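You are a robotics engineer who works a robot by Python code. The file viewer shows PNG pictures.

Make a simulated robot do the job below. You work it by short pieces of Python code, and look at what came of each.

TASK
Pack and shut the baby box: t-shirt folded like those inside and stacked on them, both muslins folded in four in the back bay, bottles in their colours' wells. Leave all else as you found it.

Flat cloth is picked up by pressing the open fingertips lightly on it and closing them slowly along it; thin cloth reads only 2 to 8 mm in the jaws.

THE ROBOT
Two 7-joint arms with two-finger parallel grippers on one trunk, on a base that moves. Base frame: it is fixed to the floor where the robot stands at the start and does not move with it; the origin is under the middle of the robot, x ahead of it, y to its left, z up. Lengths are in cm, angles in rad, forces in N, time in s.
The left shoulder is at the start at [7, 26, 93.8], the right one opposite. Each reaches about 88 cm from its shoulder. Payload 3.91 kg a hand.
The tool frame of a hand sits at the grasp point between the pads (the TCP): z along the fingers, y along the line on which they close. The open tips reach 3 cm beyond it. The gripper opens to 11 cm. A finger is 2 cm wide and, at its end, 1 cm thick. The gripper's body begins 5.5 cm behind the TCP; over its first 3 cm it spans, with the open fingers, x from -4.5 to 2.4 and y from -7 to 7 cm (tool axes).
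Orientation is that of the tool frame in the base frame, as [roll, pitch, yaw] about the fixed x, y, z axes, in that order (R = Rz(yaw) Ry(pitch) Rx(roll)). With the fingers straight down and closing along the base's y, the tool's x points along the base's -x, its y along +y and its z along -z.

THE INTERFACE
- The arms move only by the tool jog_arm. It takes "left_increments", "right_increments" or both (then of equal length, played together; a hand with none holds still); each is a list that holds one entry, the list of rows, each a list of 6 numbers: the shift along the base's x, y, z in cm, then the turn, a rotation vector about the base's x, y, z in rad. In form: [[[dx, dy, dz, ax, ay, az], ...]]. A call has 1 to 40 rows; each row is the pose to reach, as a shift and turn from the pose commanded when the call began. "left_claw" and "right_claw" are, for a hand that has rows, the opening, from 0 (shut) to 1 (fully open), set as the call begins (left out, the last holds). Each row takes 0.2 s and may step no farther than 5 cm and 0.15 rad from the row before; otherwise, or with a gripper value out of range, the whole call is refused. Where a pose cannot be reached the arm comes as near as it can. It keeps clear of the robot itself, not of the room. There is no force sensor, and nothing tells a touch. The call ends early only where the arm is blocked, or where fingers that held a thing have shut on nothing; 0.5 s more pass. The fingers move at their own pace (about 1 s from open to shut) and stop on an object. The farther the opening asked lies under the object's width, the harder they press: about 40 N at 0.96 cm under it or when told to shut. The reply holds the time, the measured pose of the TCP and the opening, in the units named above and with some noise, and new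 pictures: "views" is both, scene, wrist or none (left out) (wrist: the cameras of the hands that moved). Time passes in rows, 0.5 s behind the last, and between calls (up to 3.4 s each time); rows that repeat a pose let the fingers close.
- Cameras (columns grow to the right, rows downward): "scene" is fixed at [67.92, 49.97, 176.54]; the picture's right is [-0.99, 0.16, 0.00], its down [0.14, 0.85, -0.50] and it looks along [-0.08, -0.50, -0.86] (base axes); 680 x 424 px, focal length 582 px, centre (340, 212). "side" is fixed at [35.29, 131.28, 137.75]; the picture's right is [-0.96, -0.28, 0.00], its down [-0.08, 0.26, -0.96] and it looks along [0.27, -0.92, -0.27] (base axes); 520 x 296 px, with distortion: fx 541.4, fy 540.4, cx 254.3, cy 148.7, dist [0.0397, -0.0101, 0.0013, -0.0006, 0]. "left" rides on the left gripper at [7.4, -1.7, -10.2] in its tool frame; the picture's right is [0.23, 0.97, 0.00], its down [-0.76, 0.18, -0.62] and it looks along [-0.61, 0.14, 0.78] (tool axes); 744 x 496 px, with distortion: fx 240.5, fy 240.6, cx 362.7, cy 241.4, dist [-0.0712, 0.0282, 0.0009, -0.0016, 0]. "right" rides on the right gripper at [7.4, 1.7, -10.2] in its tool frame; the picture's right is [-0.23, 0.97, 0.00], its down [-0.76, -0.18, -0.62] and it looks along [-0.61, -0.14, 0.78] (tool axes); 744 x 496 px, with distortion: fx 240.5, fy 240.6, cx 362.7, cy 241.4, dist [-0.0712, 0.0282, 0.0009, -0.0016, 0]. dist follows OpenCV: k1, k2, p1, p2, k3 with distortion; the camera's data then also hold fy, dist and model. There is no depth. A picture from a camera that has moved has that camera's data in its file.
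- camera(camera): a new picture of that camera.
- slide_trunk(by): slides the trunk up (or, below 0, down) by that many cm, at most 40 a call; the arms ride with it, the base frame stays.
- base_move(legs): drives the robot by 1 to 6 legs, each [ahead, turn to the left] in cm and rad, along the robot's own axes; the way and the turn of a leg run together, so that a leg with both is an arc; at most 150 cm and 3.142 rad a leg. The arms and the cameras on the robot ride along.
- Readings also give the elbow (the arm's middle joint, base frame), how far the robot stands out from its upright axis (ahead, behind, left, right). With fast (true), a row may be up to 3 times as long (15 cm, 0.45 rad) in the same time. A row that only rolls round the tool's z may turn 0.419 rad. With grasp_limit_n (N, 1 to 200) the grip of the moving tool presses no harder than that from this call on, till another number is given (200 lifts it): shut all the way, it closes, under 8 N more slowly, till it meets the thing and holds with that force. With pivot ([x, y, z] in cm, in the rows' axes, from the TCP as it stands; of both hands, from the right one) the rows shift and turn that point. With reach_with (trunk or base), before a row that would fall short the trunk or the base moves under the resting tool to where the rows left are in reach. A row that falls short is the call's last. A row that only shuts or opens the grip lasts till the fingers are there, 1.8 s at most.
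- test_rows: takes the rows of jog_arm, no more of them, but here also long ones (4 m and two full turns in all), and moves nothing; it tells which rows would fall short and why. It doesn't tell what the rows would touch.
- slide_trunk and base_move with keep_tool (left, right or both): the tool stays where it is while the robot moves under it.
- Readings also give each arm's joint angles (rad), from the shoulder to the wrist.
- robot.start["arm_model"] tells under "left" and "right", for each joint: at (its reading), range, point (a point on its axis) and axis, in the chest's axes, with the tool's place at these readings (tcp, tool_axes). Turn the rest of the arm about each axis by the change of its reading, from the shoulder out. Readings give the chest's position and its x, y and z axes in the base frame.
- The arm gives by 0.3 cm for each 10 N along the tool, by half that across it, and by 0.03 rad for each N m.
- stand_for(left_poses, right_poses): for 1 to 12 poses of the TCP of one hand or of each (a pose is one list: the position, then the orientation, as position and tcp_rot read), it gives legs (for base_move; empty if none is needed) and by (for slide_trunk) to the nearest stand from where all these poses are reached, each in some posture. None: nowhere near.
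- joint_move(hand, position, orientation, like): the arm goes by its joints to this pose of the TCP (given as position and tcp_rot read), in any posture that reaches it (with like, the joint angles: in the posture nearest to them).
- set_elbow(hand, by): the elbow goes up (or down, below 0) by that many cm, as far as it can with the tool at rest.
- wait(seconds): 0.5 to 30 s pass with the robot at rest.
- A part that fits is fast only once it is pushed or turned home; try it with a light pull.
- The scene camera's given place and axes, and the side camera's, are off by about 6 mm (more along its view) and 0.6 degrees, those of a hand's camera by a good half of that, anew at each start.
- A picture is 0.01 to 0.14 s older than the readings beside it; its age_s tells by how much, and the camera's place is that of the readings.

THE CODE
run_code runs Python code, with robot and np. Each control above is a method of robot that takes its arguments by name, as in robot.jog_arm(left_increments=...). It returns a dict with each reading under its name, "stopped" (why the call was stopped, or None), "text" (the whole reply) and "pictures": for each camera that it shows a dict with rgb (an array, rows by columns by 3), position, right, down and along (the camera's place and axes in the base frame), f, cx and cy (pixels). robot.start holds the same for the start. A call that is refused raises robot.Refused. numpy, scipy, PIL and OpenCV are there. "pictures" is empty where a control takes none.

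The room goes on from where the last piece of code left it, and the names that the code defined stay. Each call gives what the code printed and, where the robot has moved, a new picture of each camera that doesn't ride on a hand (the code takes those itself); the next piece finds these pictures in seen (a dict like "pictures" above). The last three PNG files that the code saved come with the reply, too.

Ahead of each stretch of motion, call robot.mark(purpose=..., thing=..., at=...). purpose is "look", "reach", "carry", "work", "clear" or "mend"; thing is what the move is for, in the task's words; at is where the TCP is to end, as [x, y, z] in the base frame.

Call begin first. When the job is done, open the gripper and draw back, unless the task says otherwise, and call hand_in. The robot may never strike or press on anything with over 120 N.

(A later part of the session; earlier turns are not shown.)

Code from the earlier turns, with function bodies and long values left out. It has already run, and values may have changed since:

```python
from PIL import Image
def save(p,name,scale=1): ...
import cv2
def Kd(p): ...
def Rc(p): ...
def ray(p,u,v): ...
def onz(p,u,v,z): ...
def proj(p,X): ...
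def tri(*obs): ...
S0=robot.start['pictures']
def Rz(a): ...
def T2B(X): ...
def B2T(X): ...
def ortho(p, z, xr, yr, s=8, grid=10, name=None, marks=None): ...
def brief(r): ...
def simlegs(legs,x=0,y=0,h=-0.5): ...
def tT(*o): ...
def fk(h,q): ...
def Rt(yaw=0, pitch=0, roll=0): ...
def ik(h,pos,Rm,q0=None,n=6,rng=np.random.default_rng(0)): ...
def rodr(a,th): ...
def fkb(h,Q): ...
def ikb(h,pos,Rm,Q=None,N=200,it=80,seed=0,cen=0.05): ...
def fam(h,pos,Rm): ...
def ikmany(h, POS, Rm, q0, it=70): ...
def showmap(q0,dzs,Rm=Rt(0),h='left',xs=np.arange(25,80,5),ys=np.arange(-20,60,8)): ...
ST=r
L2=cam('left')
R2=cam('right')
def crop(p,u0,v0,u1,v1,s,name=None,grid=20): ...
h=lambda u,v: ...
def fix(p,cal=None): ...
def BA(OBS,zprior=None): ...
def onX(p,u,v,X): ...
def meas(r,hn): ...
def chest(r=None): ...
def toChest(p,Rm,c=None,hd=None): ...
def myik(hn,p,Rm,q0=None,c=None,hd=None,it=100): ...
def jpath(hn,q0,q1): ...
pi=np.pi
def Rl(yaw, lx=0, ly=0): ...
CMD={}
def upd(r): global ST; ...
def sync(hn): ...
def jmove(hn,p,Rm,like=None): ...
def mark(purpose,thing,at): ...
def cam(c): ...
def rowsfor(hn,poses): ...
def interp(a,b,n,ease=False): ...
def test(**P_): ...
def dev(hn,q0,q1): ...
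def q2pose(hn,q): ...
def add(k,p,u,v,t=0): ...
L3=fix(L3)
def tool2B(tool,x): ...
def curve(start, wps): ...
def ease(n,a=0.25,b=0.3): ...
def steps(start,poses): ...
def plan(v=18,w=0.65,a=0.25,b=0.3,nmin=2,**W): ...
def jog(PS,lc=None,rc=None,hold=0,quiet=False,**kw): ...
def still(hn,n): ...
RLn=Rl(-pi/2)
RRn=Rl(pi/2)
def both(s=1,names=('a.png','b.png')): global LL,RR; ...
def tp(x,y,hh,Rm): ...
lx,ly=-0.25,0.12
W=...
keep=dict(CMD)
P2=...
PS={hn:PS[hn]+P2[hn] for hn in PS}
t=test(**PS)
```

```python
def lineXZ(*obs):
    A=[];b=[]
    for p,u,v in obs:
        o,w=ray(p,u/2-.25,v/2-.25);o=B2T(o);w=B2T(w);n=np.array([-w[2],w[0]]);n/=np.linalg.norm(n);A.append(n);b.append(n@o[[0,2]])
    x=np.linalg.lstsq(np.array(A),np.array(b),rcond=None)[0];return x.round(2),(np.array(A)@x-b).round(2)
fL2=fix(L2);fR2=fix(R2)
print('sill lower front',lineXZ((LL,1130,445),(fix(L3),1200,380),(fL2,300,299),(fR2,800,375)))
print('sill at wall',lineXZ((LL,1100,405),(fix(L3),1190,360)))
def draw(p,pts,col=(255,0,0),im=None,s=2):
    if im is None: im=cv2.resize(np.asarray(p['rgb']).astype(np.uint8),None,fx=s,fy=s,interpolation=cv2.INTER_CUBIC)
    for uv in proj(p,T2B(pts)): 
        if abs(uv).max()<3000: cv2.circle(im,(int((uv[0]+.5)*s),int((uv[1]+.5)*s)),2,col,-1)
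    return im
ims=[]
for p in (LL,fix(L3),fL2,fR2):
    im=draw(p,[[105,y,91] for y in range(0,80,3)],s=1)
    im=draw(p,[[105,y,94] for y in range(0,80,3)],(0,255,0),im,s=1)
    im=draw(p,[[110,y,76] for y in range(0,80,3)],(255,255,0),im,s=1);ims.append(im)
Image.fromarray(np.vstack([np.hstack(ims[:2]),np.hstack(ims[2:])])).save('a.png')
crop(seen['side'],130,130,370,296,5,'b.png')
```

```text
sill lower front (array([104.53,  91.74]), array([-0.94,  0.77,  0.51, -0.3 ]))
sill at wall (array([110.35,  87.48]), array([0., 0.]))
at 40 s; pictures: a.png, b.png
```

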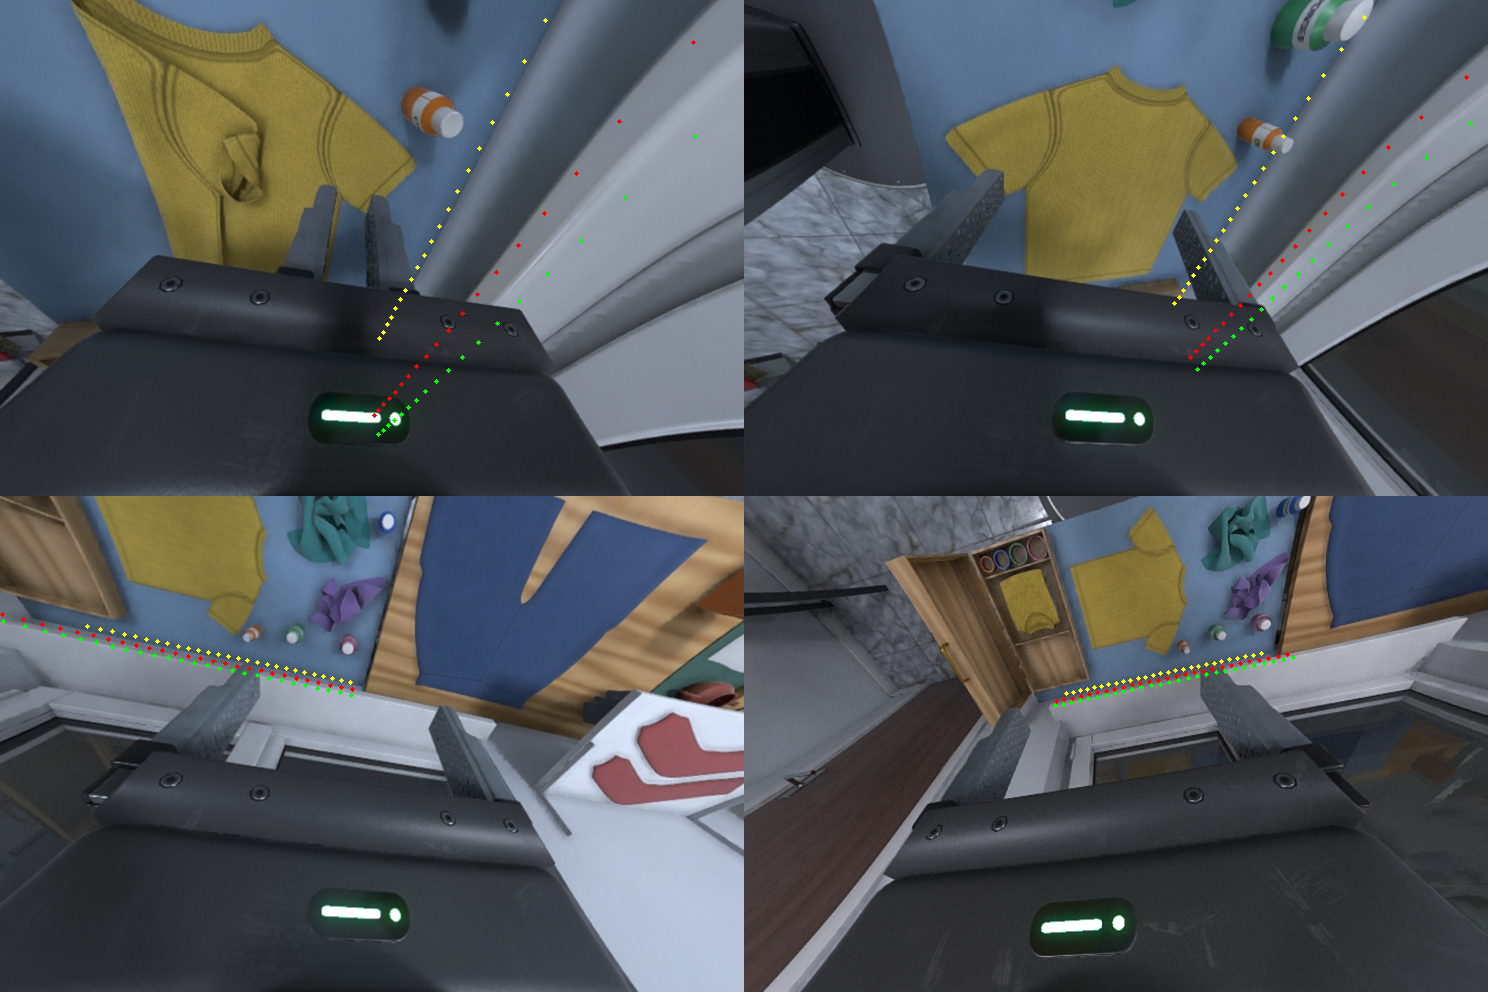

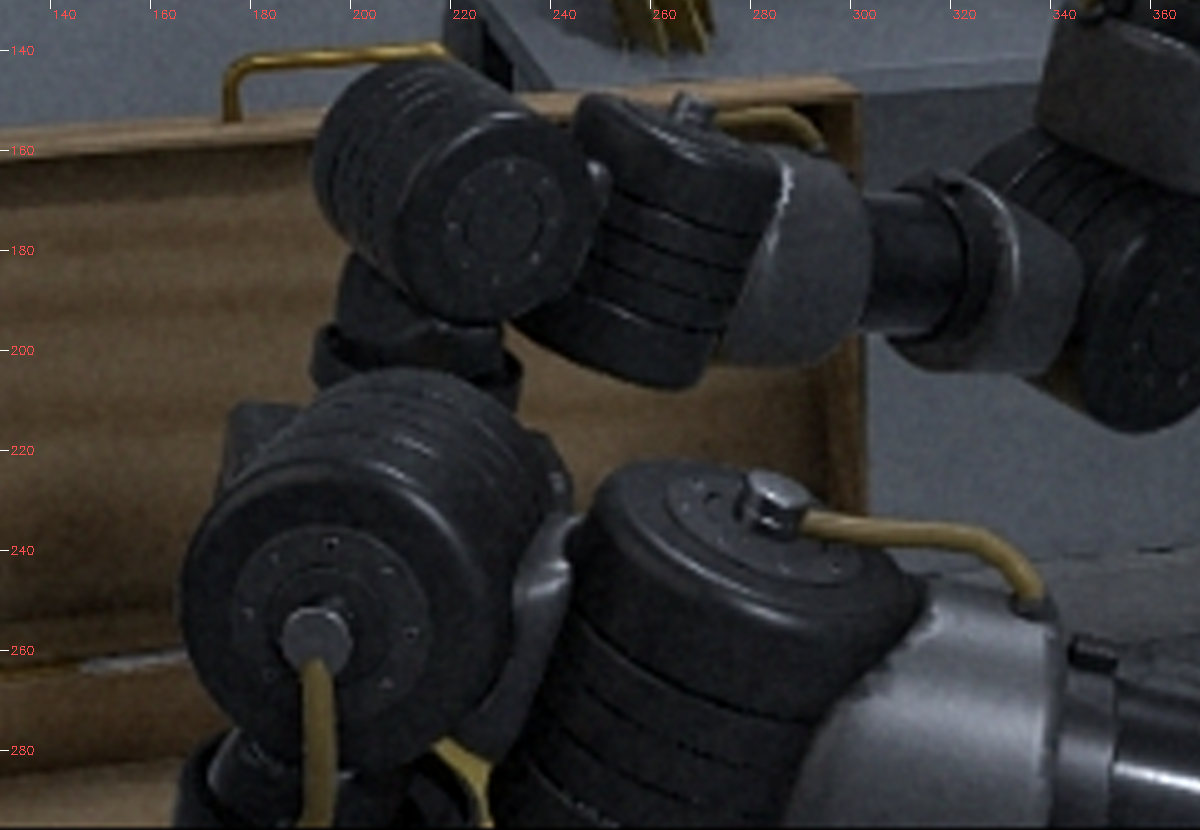

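```python
S=S0['side']
tool0=meas(robot.start,'left')
im=crop(S,290,110,420,270,6,grid=20)
def mk(X,col):
    uv=proj(S,X)[0];cv2.circle(im,(int((uv[0]-290)*6),int((uv[1]-110)*6)),3,col,-1)
for z in (3,0,-5.5,-8.5,-10.5,-13.5,-19):
    for x in (-4.5,2.4):
        mk(tool2B(tool0,(x,6.5,z)),(255,0,0));mk(tool2B(tool0,(x,-6.5,z)),(0,255,0))
mk(tool2B(tool0,(1,6,3)),(255,255,0));mk(tool2B(tool0,(1,-6,3)),(255,255,0));mk(tool2B(tool0,(7.4,-1.7,-10.2)),(255,255,0))
Image.fromarray(im).save('a.png')
# half-width of the body from the hand camera: corners of its front face
def toolpt(p,u,v,axis,val):
    o,w=ray(p,u/2-.25,v/2-.25);t,Rm=p['tool'];o=Rm.T@(B2T(o)-t);w=Rm.T@B2T(w);return (o+w*(val-o[axis])/w[axis]).round(1)
for u,v_ in [(315,511),(185,635),(1042,618),(1110,737),(205,660),(1095,747),(0,800),(1260,985)]: print(u,v_,toolpt(LL,u,v_,2,-5.5),toolpt(LL,u,v_,0,2.4))
```

```text
315 511 [ 2.3 -5.2 -5.5] [ 2.4 -5.2 -5.6]
185 635 [-1.  -8.  -5.5] [ 2.4 -5.2 -7.3]
1042 618 [ 2.4  5.1 -5.5] [ 2.4  5.1 -5.5]
1110 737 [-1.2  9.6 -5.5] [ 2.4  5.  -7.3]
205 660 [-1.8 -8.1 -5.5] [ 2.4 -4.9 -7.5]
1095 747 [-1.7  9.6 -5.5] [ 2.4  4.7 -7.5]
0 800 [ -8.7 -14.3  -5.5] [ 2.4 -5.2 -8.5]
1260 985 [-37.4  54.6  -5.5] [ 2.4  4.9 -9.4]
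at 40 s; pictures: a.png
```

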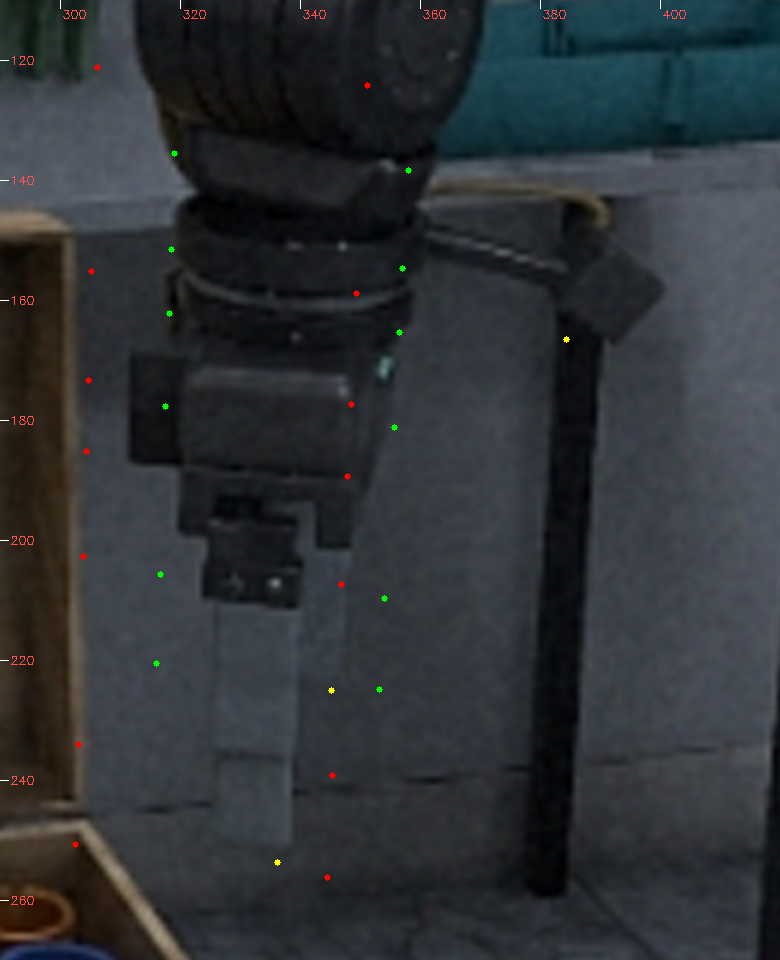

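```python
def trunk(by,**kw):
    z0=ST['chest position'][2]
    r=upd(robot.slide_trunk(by=by,**kw))
    if r.get('stopped'): print('STOPPED',r['text'])
    k=kw.get('keep_tool')
    for hn in CMD:
        if k not in (hn,'both'): sync(hn)
    return r
mark('reach','t-shirt far sleeve and hem corner',(99.7,40.6,79))
r=trunk(-6);brief(r)
PS=plan(v=10,b=0.5,left=[tp(97.3,41,2.5,Rl(-pi/2,0.06)),tp(99.6,40.6,0.8,RLn),tp(99.7,40.6,-0.2,RLn)],right=[tp(91,16.6,3,Rl(pi/2,0.06)),tp(92.8,16.7,0.8,RRn),tp(92.85,16.7,-0.2,RRn)])
t=test(**PS);assert 'every row' in t['text']
r=jog(PS,lc=2.6,rc=2.6)
both()
```

```text
left T[91.4 43.  86.2] rot[2.94 0.   2.07] gap 2.02
right T[85.4 16.  86.1] rot[-2.94  0.   -1.07] gap 1.98
base T[36.7 30. ] hd 0.010 chest z 131.8 t 41.4 | stopped: None
every row is in reach
left at [99.66 40.58 79.25] err [-0.04 -0.02  0.25] [-0.002 -0.004  0.001] gap 2.59 q [ 0.75 -0.18 -0.21  0.62 -0.07 -1.39 -1.23]
right at [92.76 16.77 79.24] err [-0.09  0.07  0.24] [-0.002 -0.002 -0.001] gap 2.56 q [ 0.45 -0.11 -0.24  1.18  0.08 -1.64 -1.38]
chest z 131.8 t 43.6
at 44 s; pictures: scene, side, a.png, b.png
```

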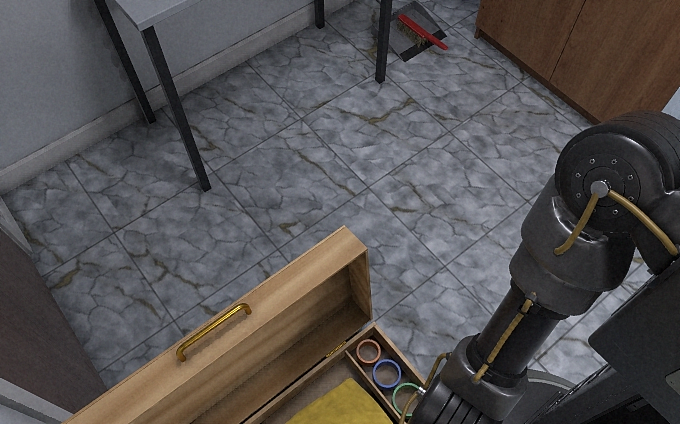

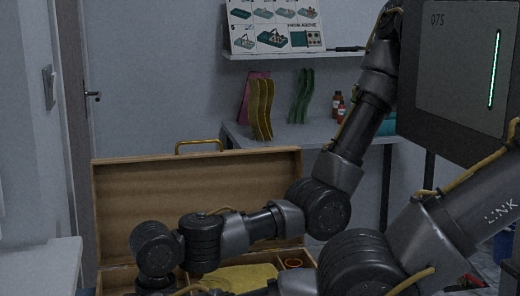

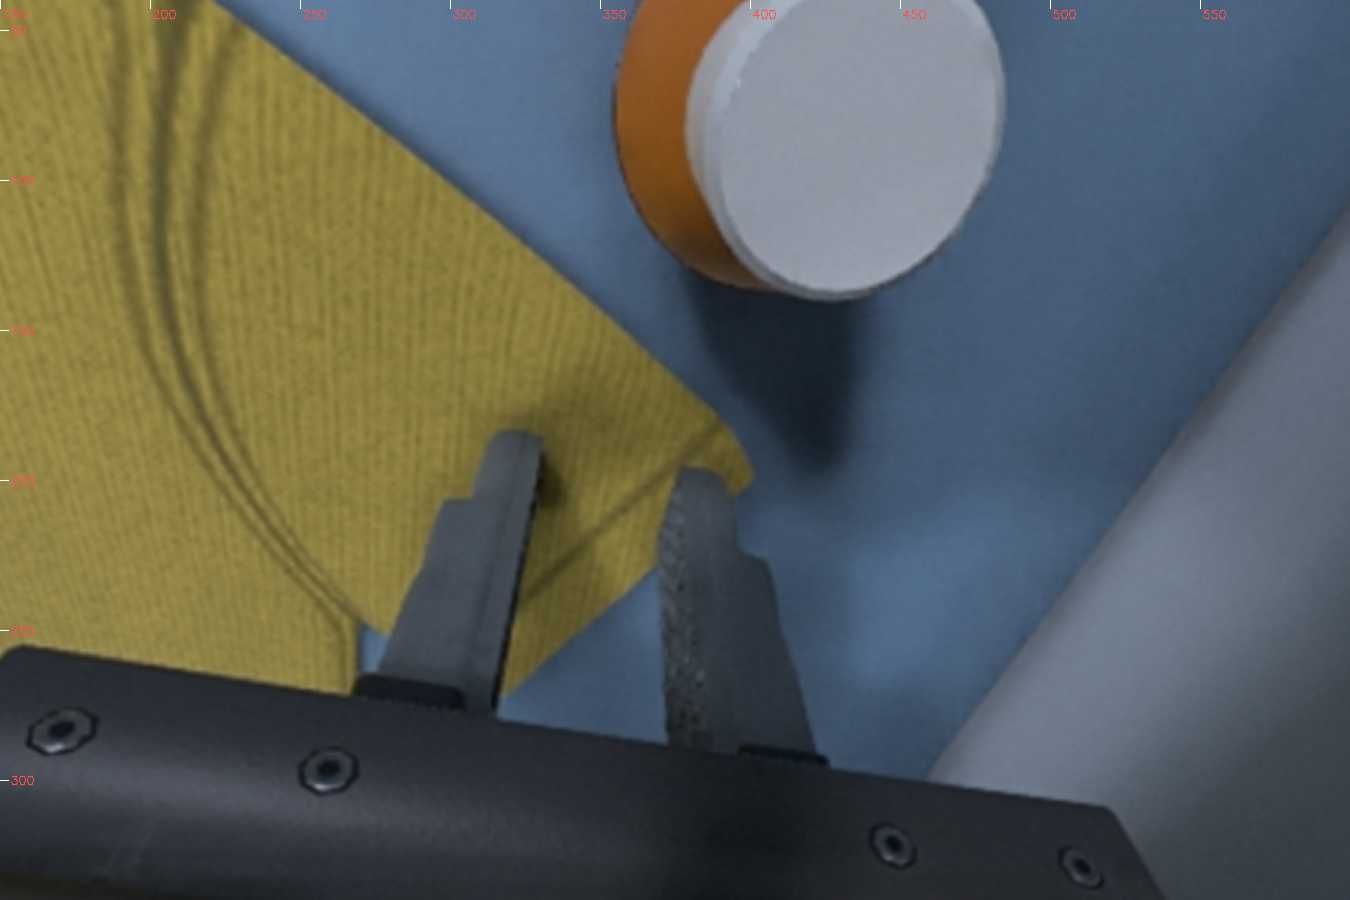

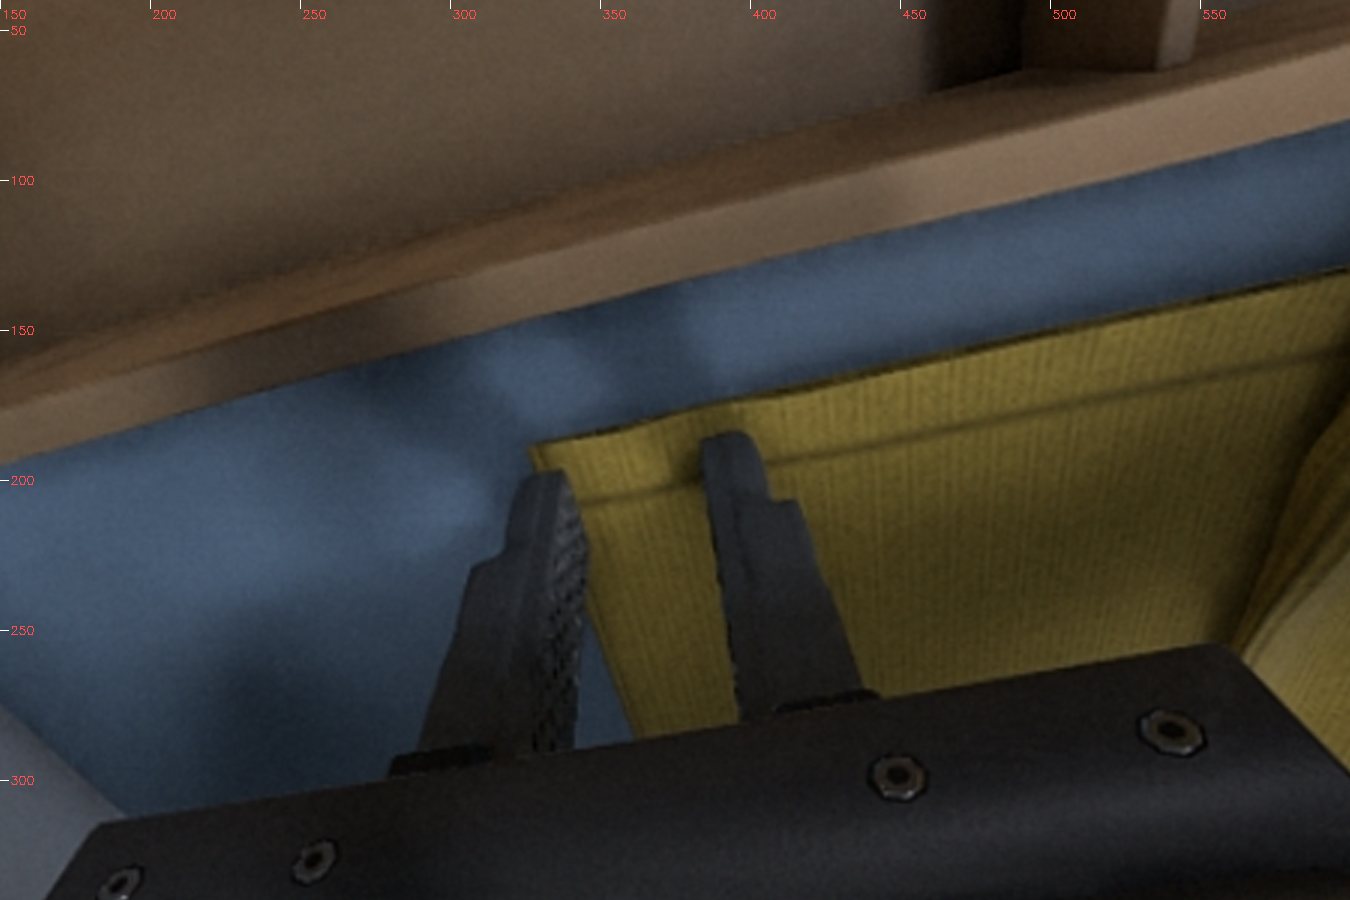

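```python
mark('work','fold the t-shirt far side',(81,40.6,80))
PS={'left':interp(CMD['left'],tp(98.6,40.6,-0.17,RLn),8),'right':interp(CMD['right'],tp(91.75,16.7,-0.17,RRn),8)}
r=jog(PS,lc=0,rc=0,grasp_limit_n=7.5)
W=dict(left=[tp(96.6,40.6,3.3,Rl(-pi/2,0.15)),tp(89.5,40.6,7.3,Rl(-pi/2,0.4)),tp(84,40.6,5.2,Rl(-pi/2,0.6)),tp(81.4,40.6,2.2,Rl(-pi/2,0.7))],
       right=[tp(91.4,16.7,1.5,Rl(pi/2,0.15)),tp(89.8,16.7,2.7,Rl(pi/2,0.4)),tp(88.5,16.7,2.3,Rl(pi/2,0.6)),tp(87.7,16.7,1.4,Rl(pi/2,0.75))])
PS=plan(v=10,**W);t=test(**PS)
assert 'every row' in t['text']
r=jog(PS,lc=0,rc=0,grasp_limit_n=20)
both(0);save(LL,'a.png',2);save(RR,'b.png',2)
Image.fromarray(np.hstack([ortho(LL,76.6,(66,100),(25,55),s=22,grid=2),ortho(RR,76.6,(66,100),(8,38),s=22,grid=2)])).save('c.png')
```

```text
left at [98.66 40.55 79.27] err [ 0.06 -0.05  0.24] [-0.004 -0.002 -0.001] gap 0.0 q [ 0.7  -0.18 -0.22  0.73 -0.08 -1.44 -1.23]
right at [91.78 16.7  79.24] err [0.03 0.   0.21] [ 0.002  0.002 -0.002] gap 0.45 q [ 0.42 -0.1  -0.24  1.23  0.08 -1.66 -1.38]
chest z 131.78 t 46.1
every row is in reach
left at [79.43 40.6  80.58] err [-0.04  0.   -0.11] [ 0.002 -0.004  0.003] gap 0.0 q [ 0.78  0.41 -1.98  1.84  0.58 -1.41 -0.2 ]
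right at [85.63 16.71 79.78] err [-0.02  0.01 -0.02] [0.002 0.001 0.001] gap 0.38 q [ 0.22  0.34 -1.07  1.71  0.68 -1.07 -1.1 ]
chest z 131.73 t 50.3
at 50 s; pictures: scene, side, a.png, b.png, c.png
```

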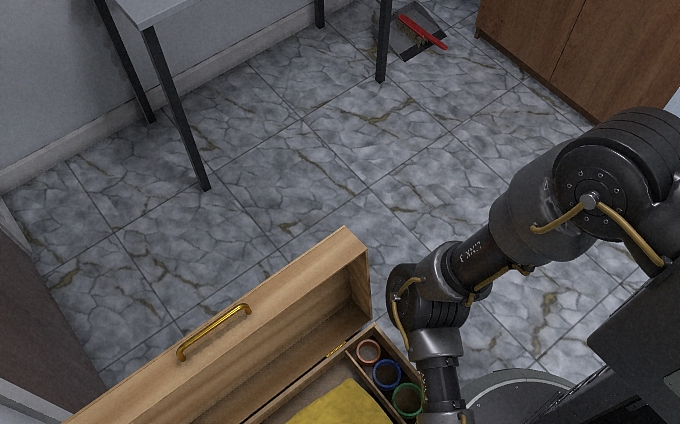

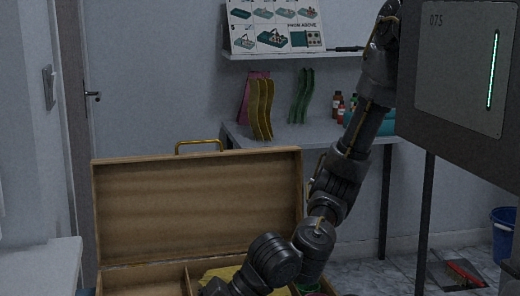

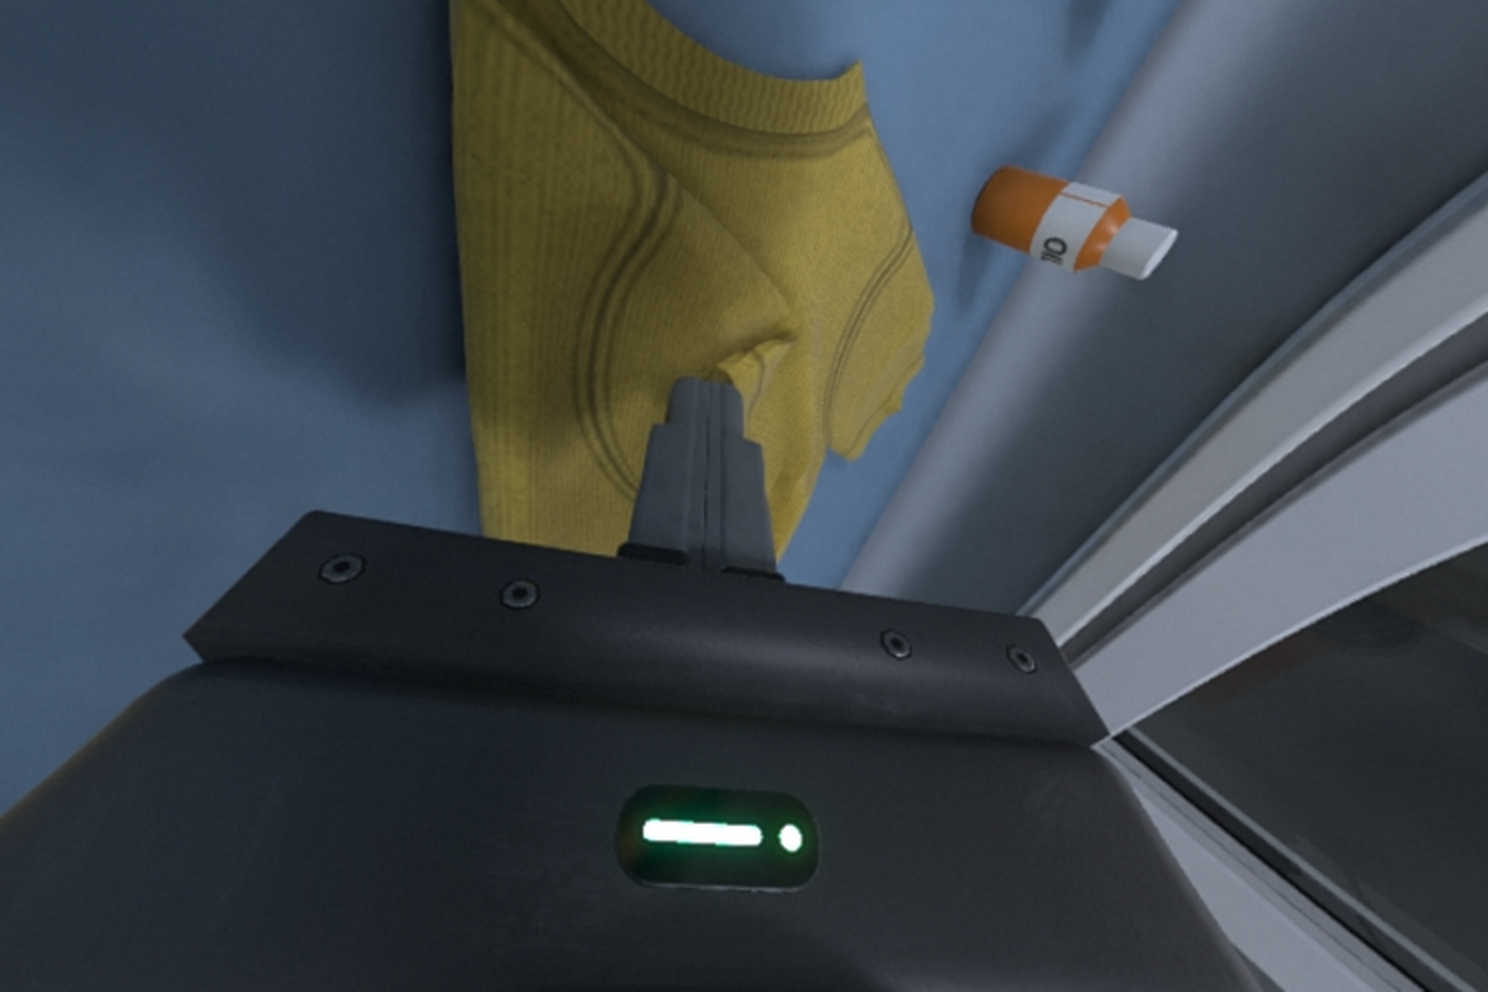

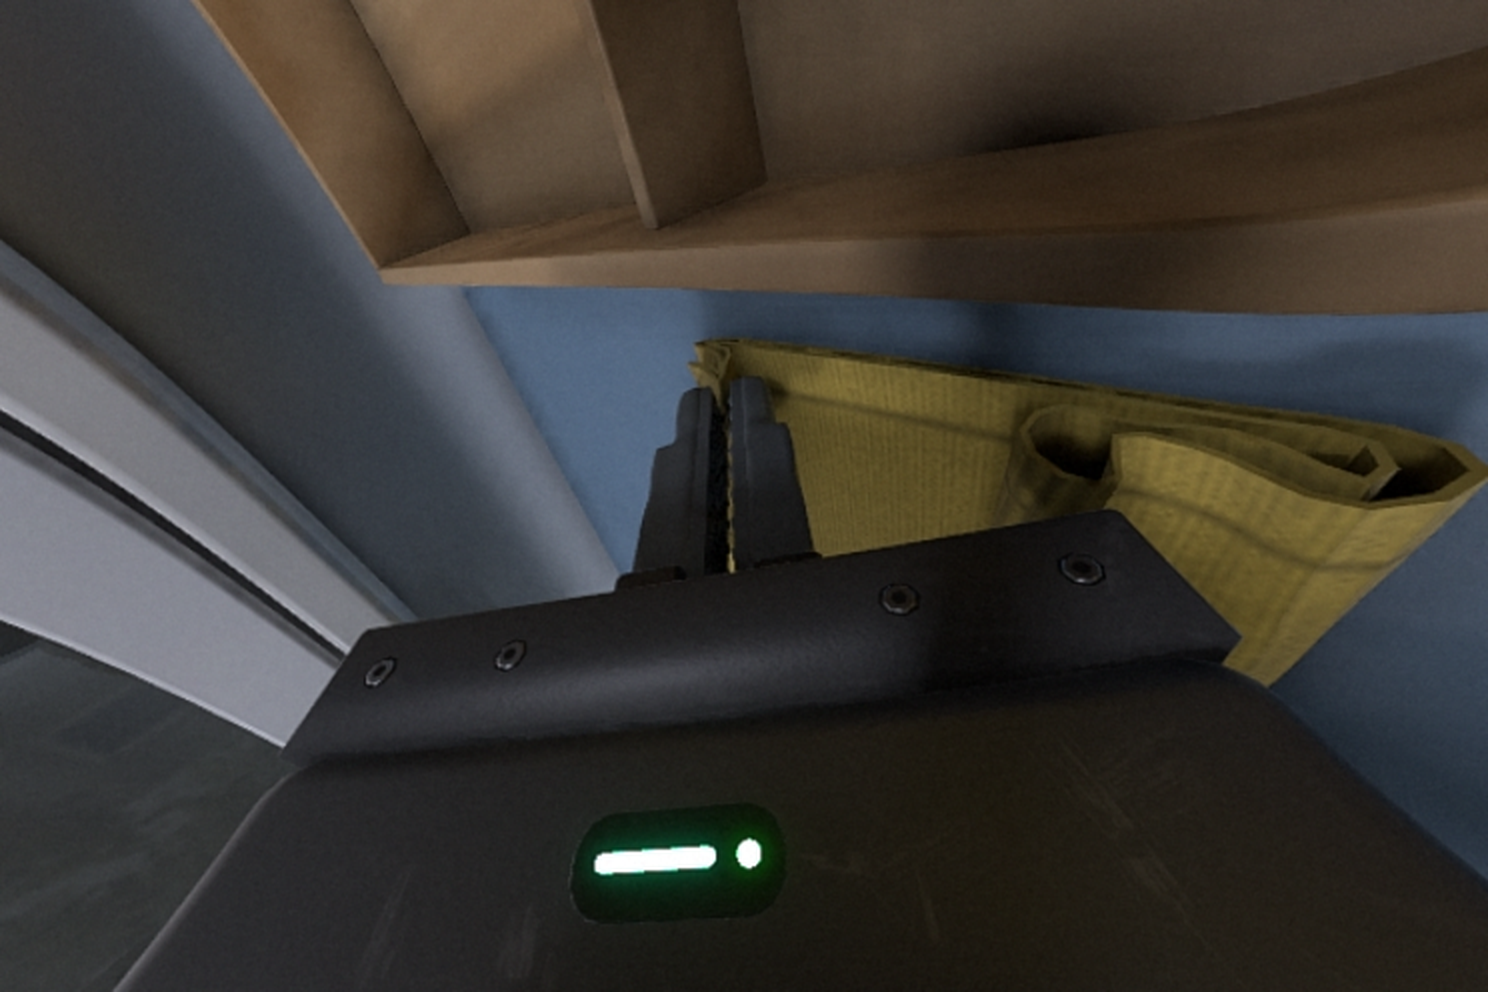

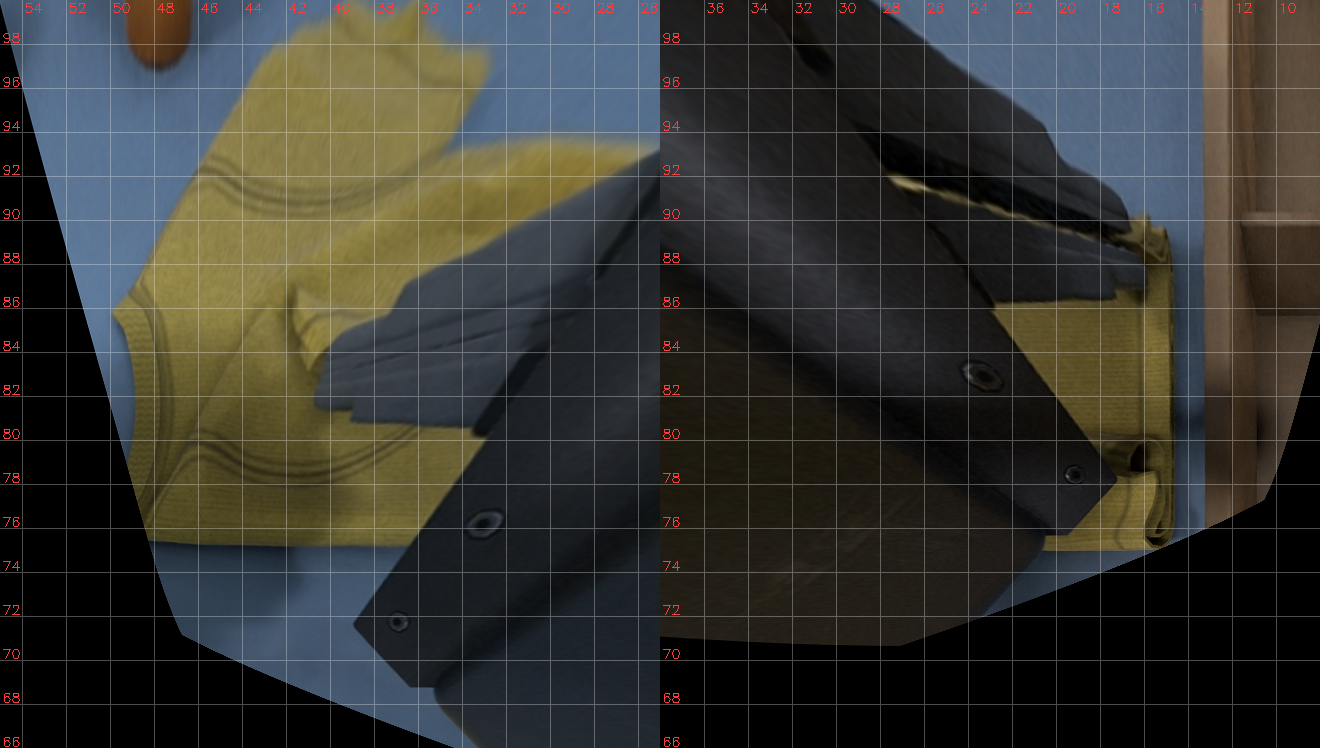

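```python
mark('mend','t-shirt far sleeve',(93,42,86))
PS=plan(v=9,w=0.5,a=0.2,left=[tp(80.9,40.4,1.15,Rl(-pi/2,0.65)),tp(83,40.4,1.0,Rl(-pi/2,0.6)),tp(87.5,40.4,1.1,Rl(-pi/2,0.5)),tp(91,41,3.5,Rl(-pi/2,0.3)),tp(94,42,8,Rl(-pi/2,0.15))])
t=test(**PS);assert 'every row' in t['text']
r=jog(PS)
LL=cam('left');save(LL,'a.png',2)
Image.fromarray(ortho(LL,76.5,(66,106),(20,55),s=22,grid=2)).save('c.png')
```

```text
every row is in reach
left at [93.51 41.97 87.1 ] err [-0.04 -0.03 -0.07] [-0.002  0.001 -0.004] gap 0.0 q [ 0.44 -0.14 -0.15  1.43 -0.46 -1.76 -0.94]
chest z 131.73 t 53.5
at 54 s; pictures: scene, side, a.png, c.png
```

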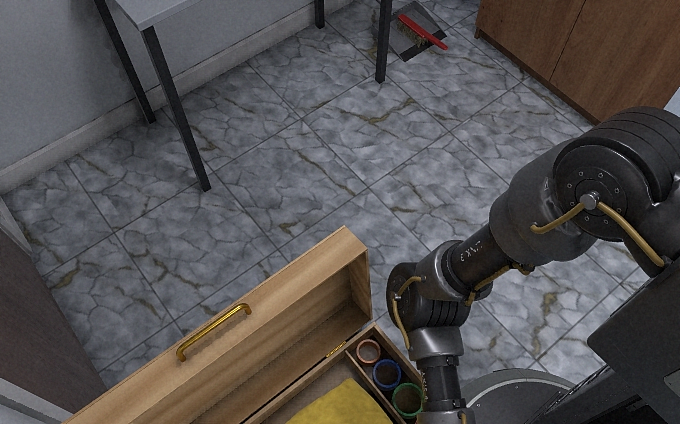

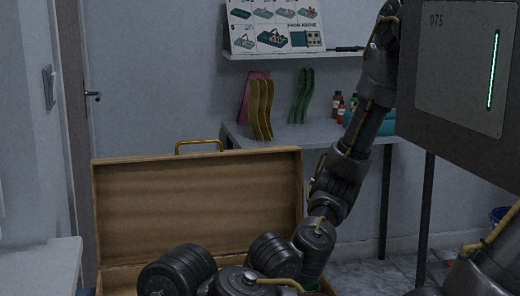

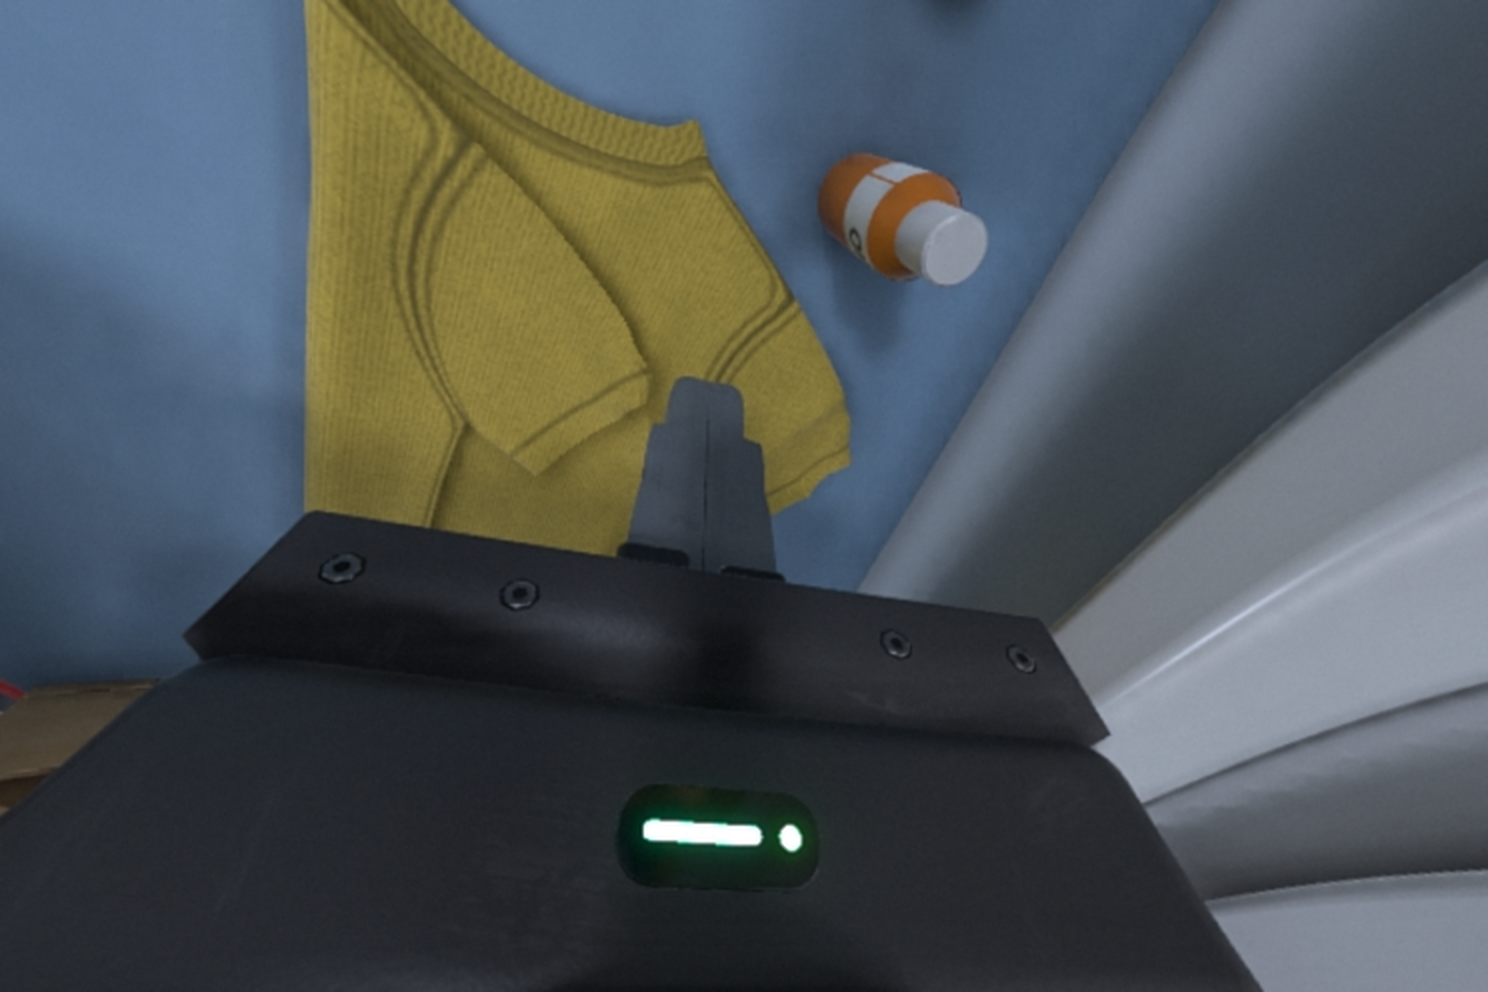

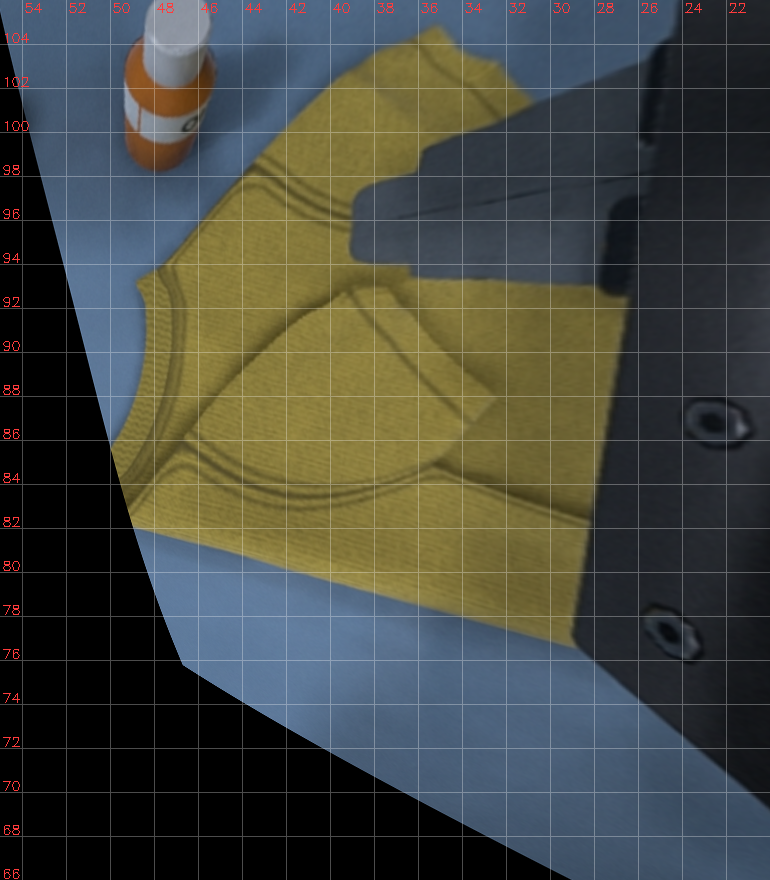

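```python
mark('mend','draw the t-shirt back straight',(88.3,44.6,79.1))
y0=-pi/2-0.26
PS=plan(v=12,b=0.5,left=[tp(94.5,42.5,2,Rl(y0)),tp(94.5,42.5,-0.08,Rl(y0))])
r=jog(PS,lc=3.4)
P1=plan(v=6,left=[tp(91.5,43.9,-0.08,Rl(y0+0.13)),tp(88.2,44.7,-0.08,Rl(-pi/2+0.01))])
keep=dict(CMD);CMD['left']=P1['left'][-1]
P2=plan(v=14,left=[tp(88.6,44.6,2.5,RLn),tp(95,42.5,7,Rl(-pi/2,0.1))]);CMD.update(keep)
PS={'left':P1['left']+P2['left']}
t=test(**PS);assert 'every row' in t['text']
r=jog(PS)
both(0);save(LL,'a.png',2);save(RR,'b.png',2)
Image.fromarray(ortho(LL,76.5,(66,106),(20,55),s=22,grid=2)).save('c.png')
```

```text
left at [94.5  42.47 79.25] err [ 0.   -0.03  0.13] [ 0.003  0.001 -0.001] gap 3.39 q [ 0.56 -0.1  -0.17  1.   -0.52 -1.57 -1.12]
chest z 131.74 t 55.1
every row is in reach
left at [94.63 42.54 86.1 ] err [-0.07  0.04 -0.09] [0.002 0.004 0.001] gap 3.39 q [ 0.49 -0.14 -0.13  1.32 -0.47 -1.75 -0.95]
chest z 131.73 t 58.3
at 58 s; pictures: scene, side, a.png, b.png, c.png
```

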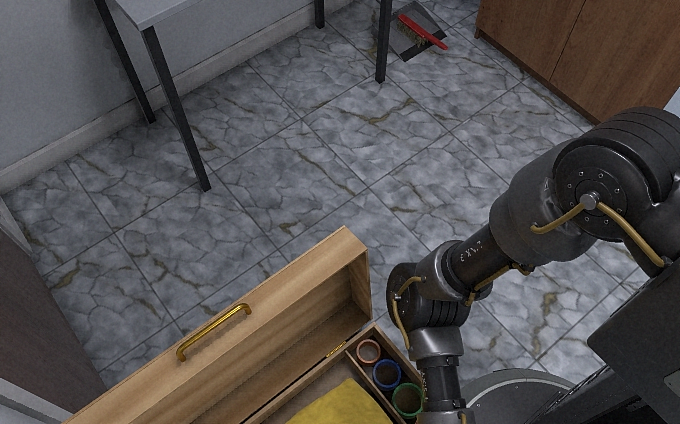

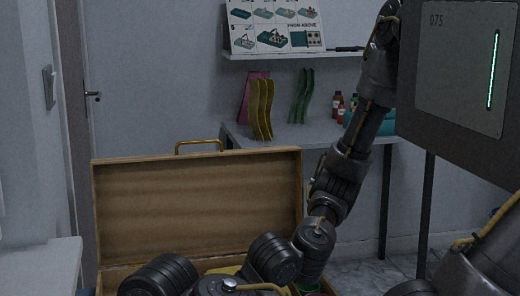

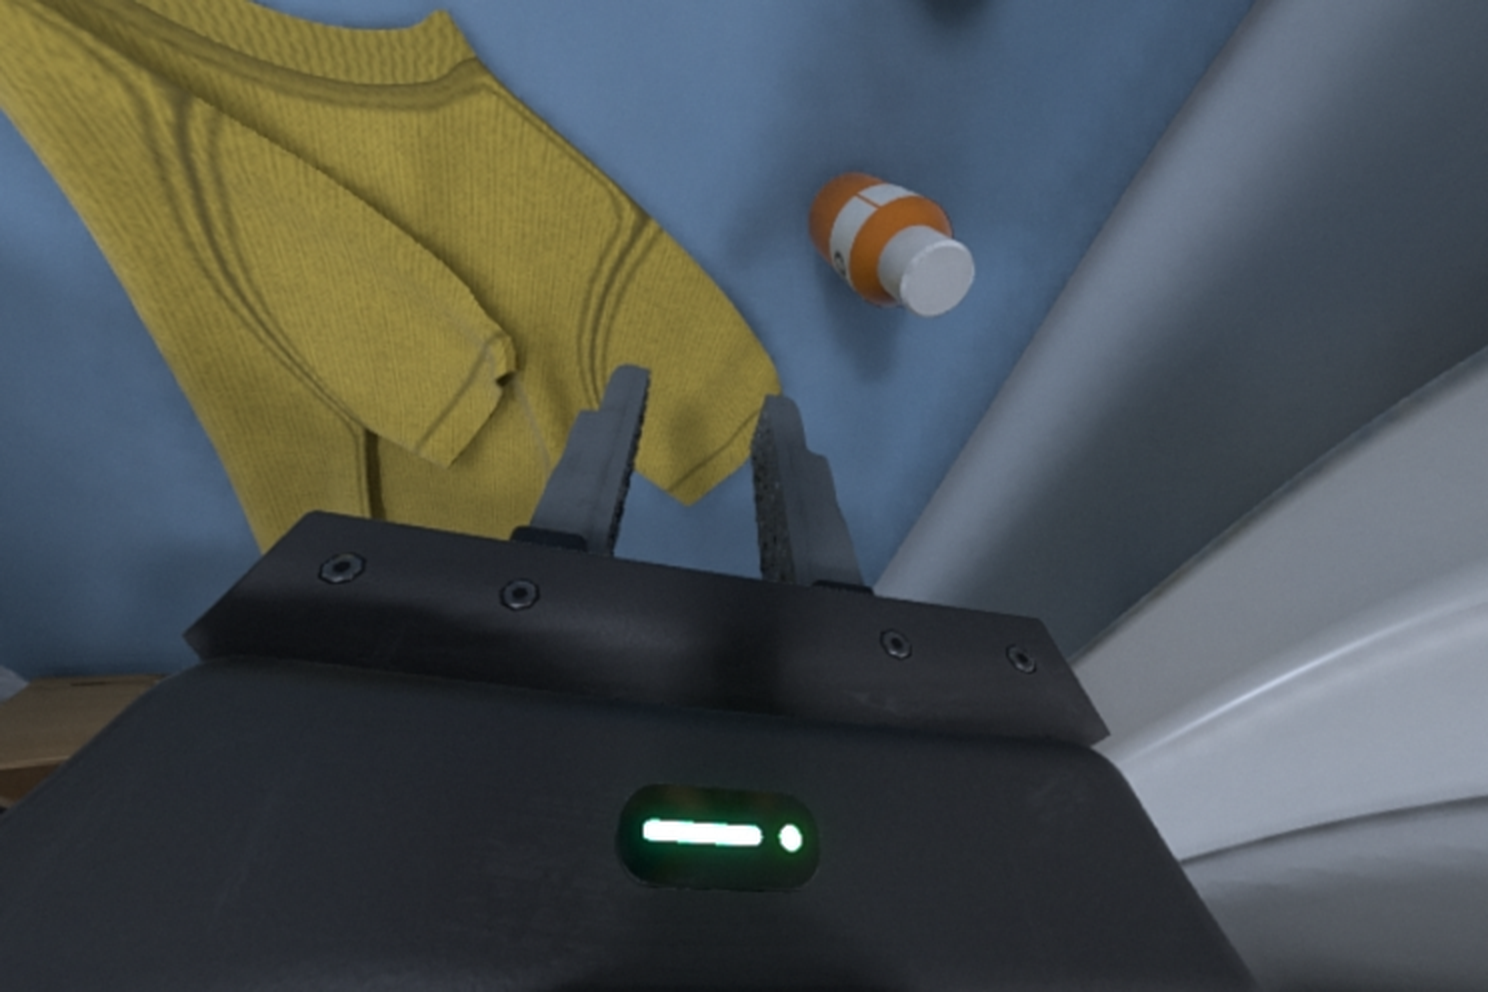

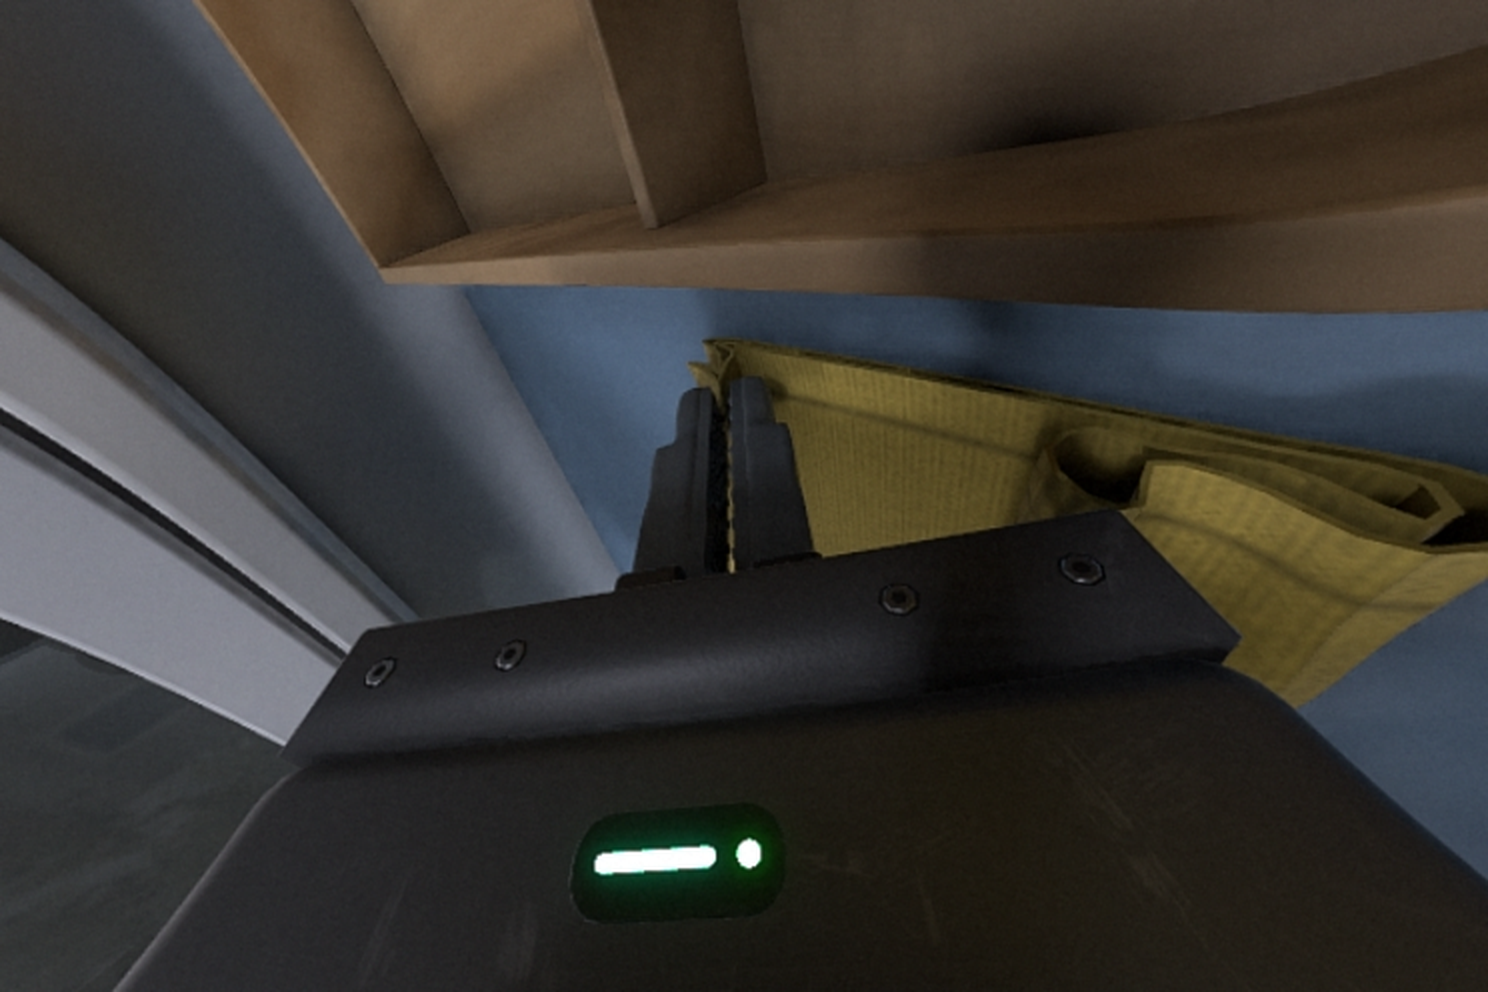

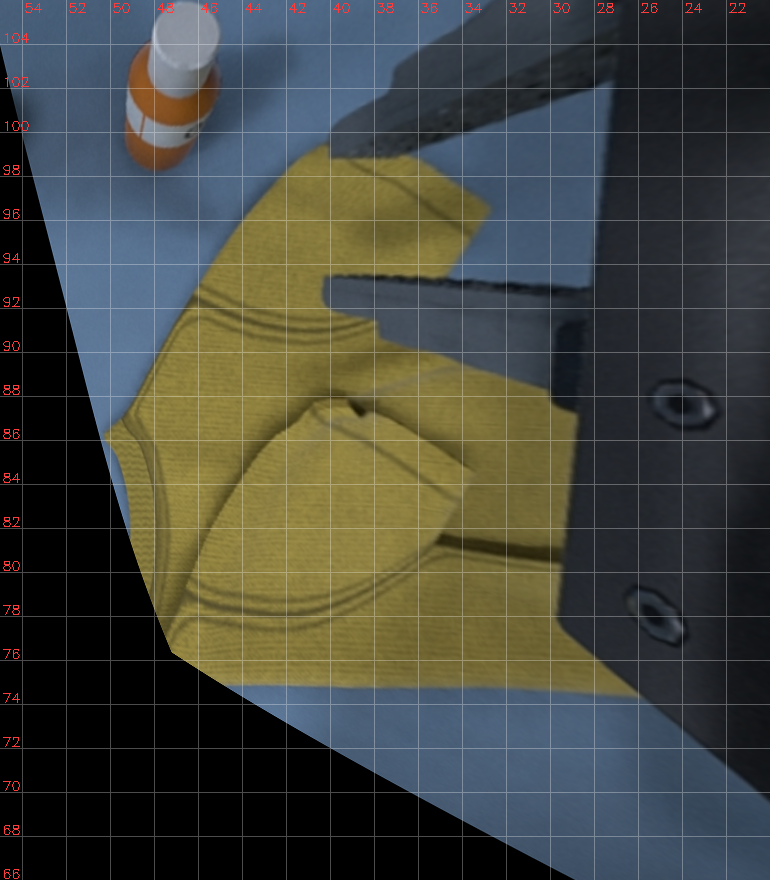

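```python
mark('mend','t-shirt far sleeve',(97.1,39.3,79))
PS=plan(v=10,b=0.5,left=[tp(97.0,39.4,2,RLn),tp(97.1,39.3,-0.2,RLn)])
r=jog(PS,lc=3.7)
LL=cam('left');crop(LL,150,40,600,340,3,'a.png',grid=50)
Image.fromarray(ortho(LL,76.3,(84,106),(28,50),s=30,grid=2)).save('c.png')
```

```text
left at [97.09 39.31 79.25] err [-0.01  0.01  0.25] [-0.004 -0.004 -0.003] gap 3.71 q [ 0.67 -0.15 -0.24  0.79 -0.37 -1.46 -0.93]
chest z 131.75 t 60.0
at 60 s; pictures: scene, side, a.png, c.png
```

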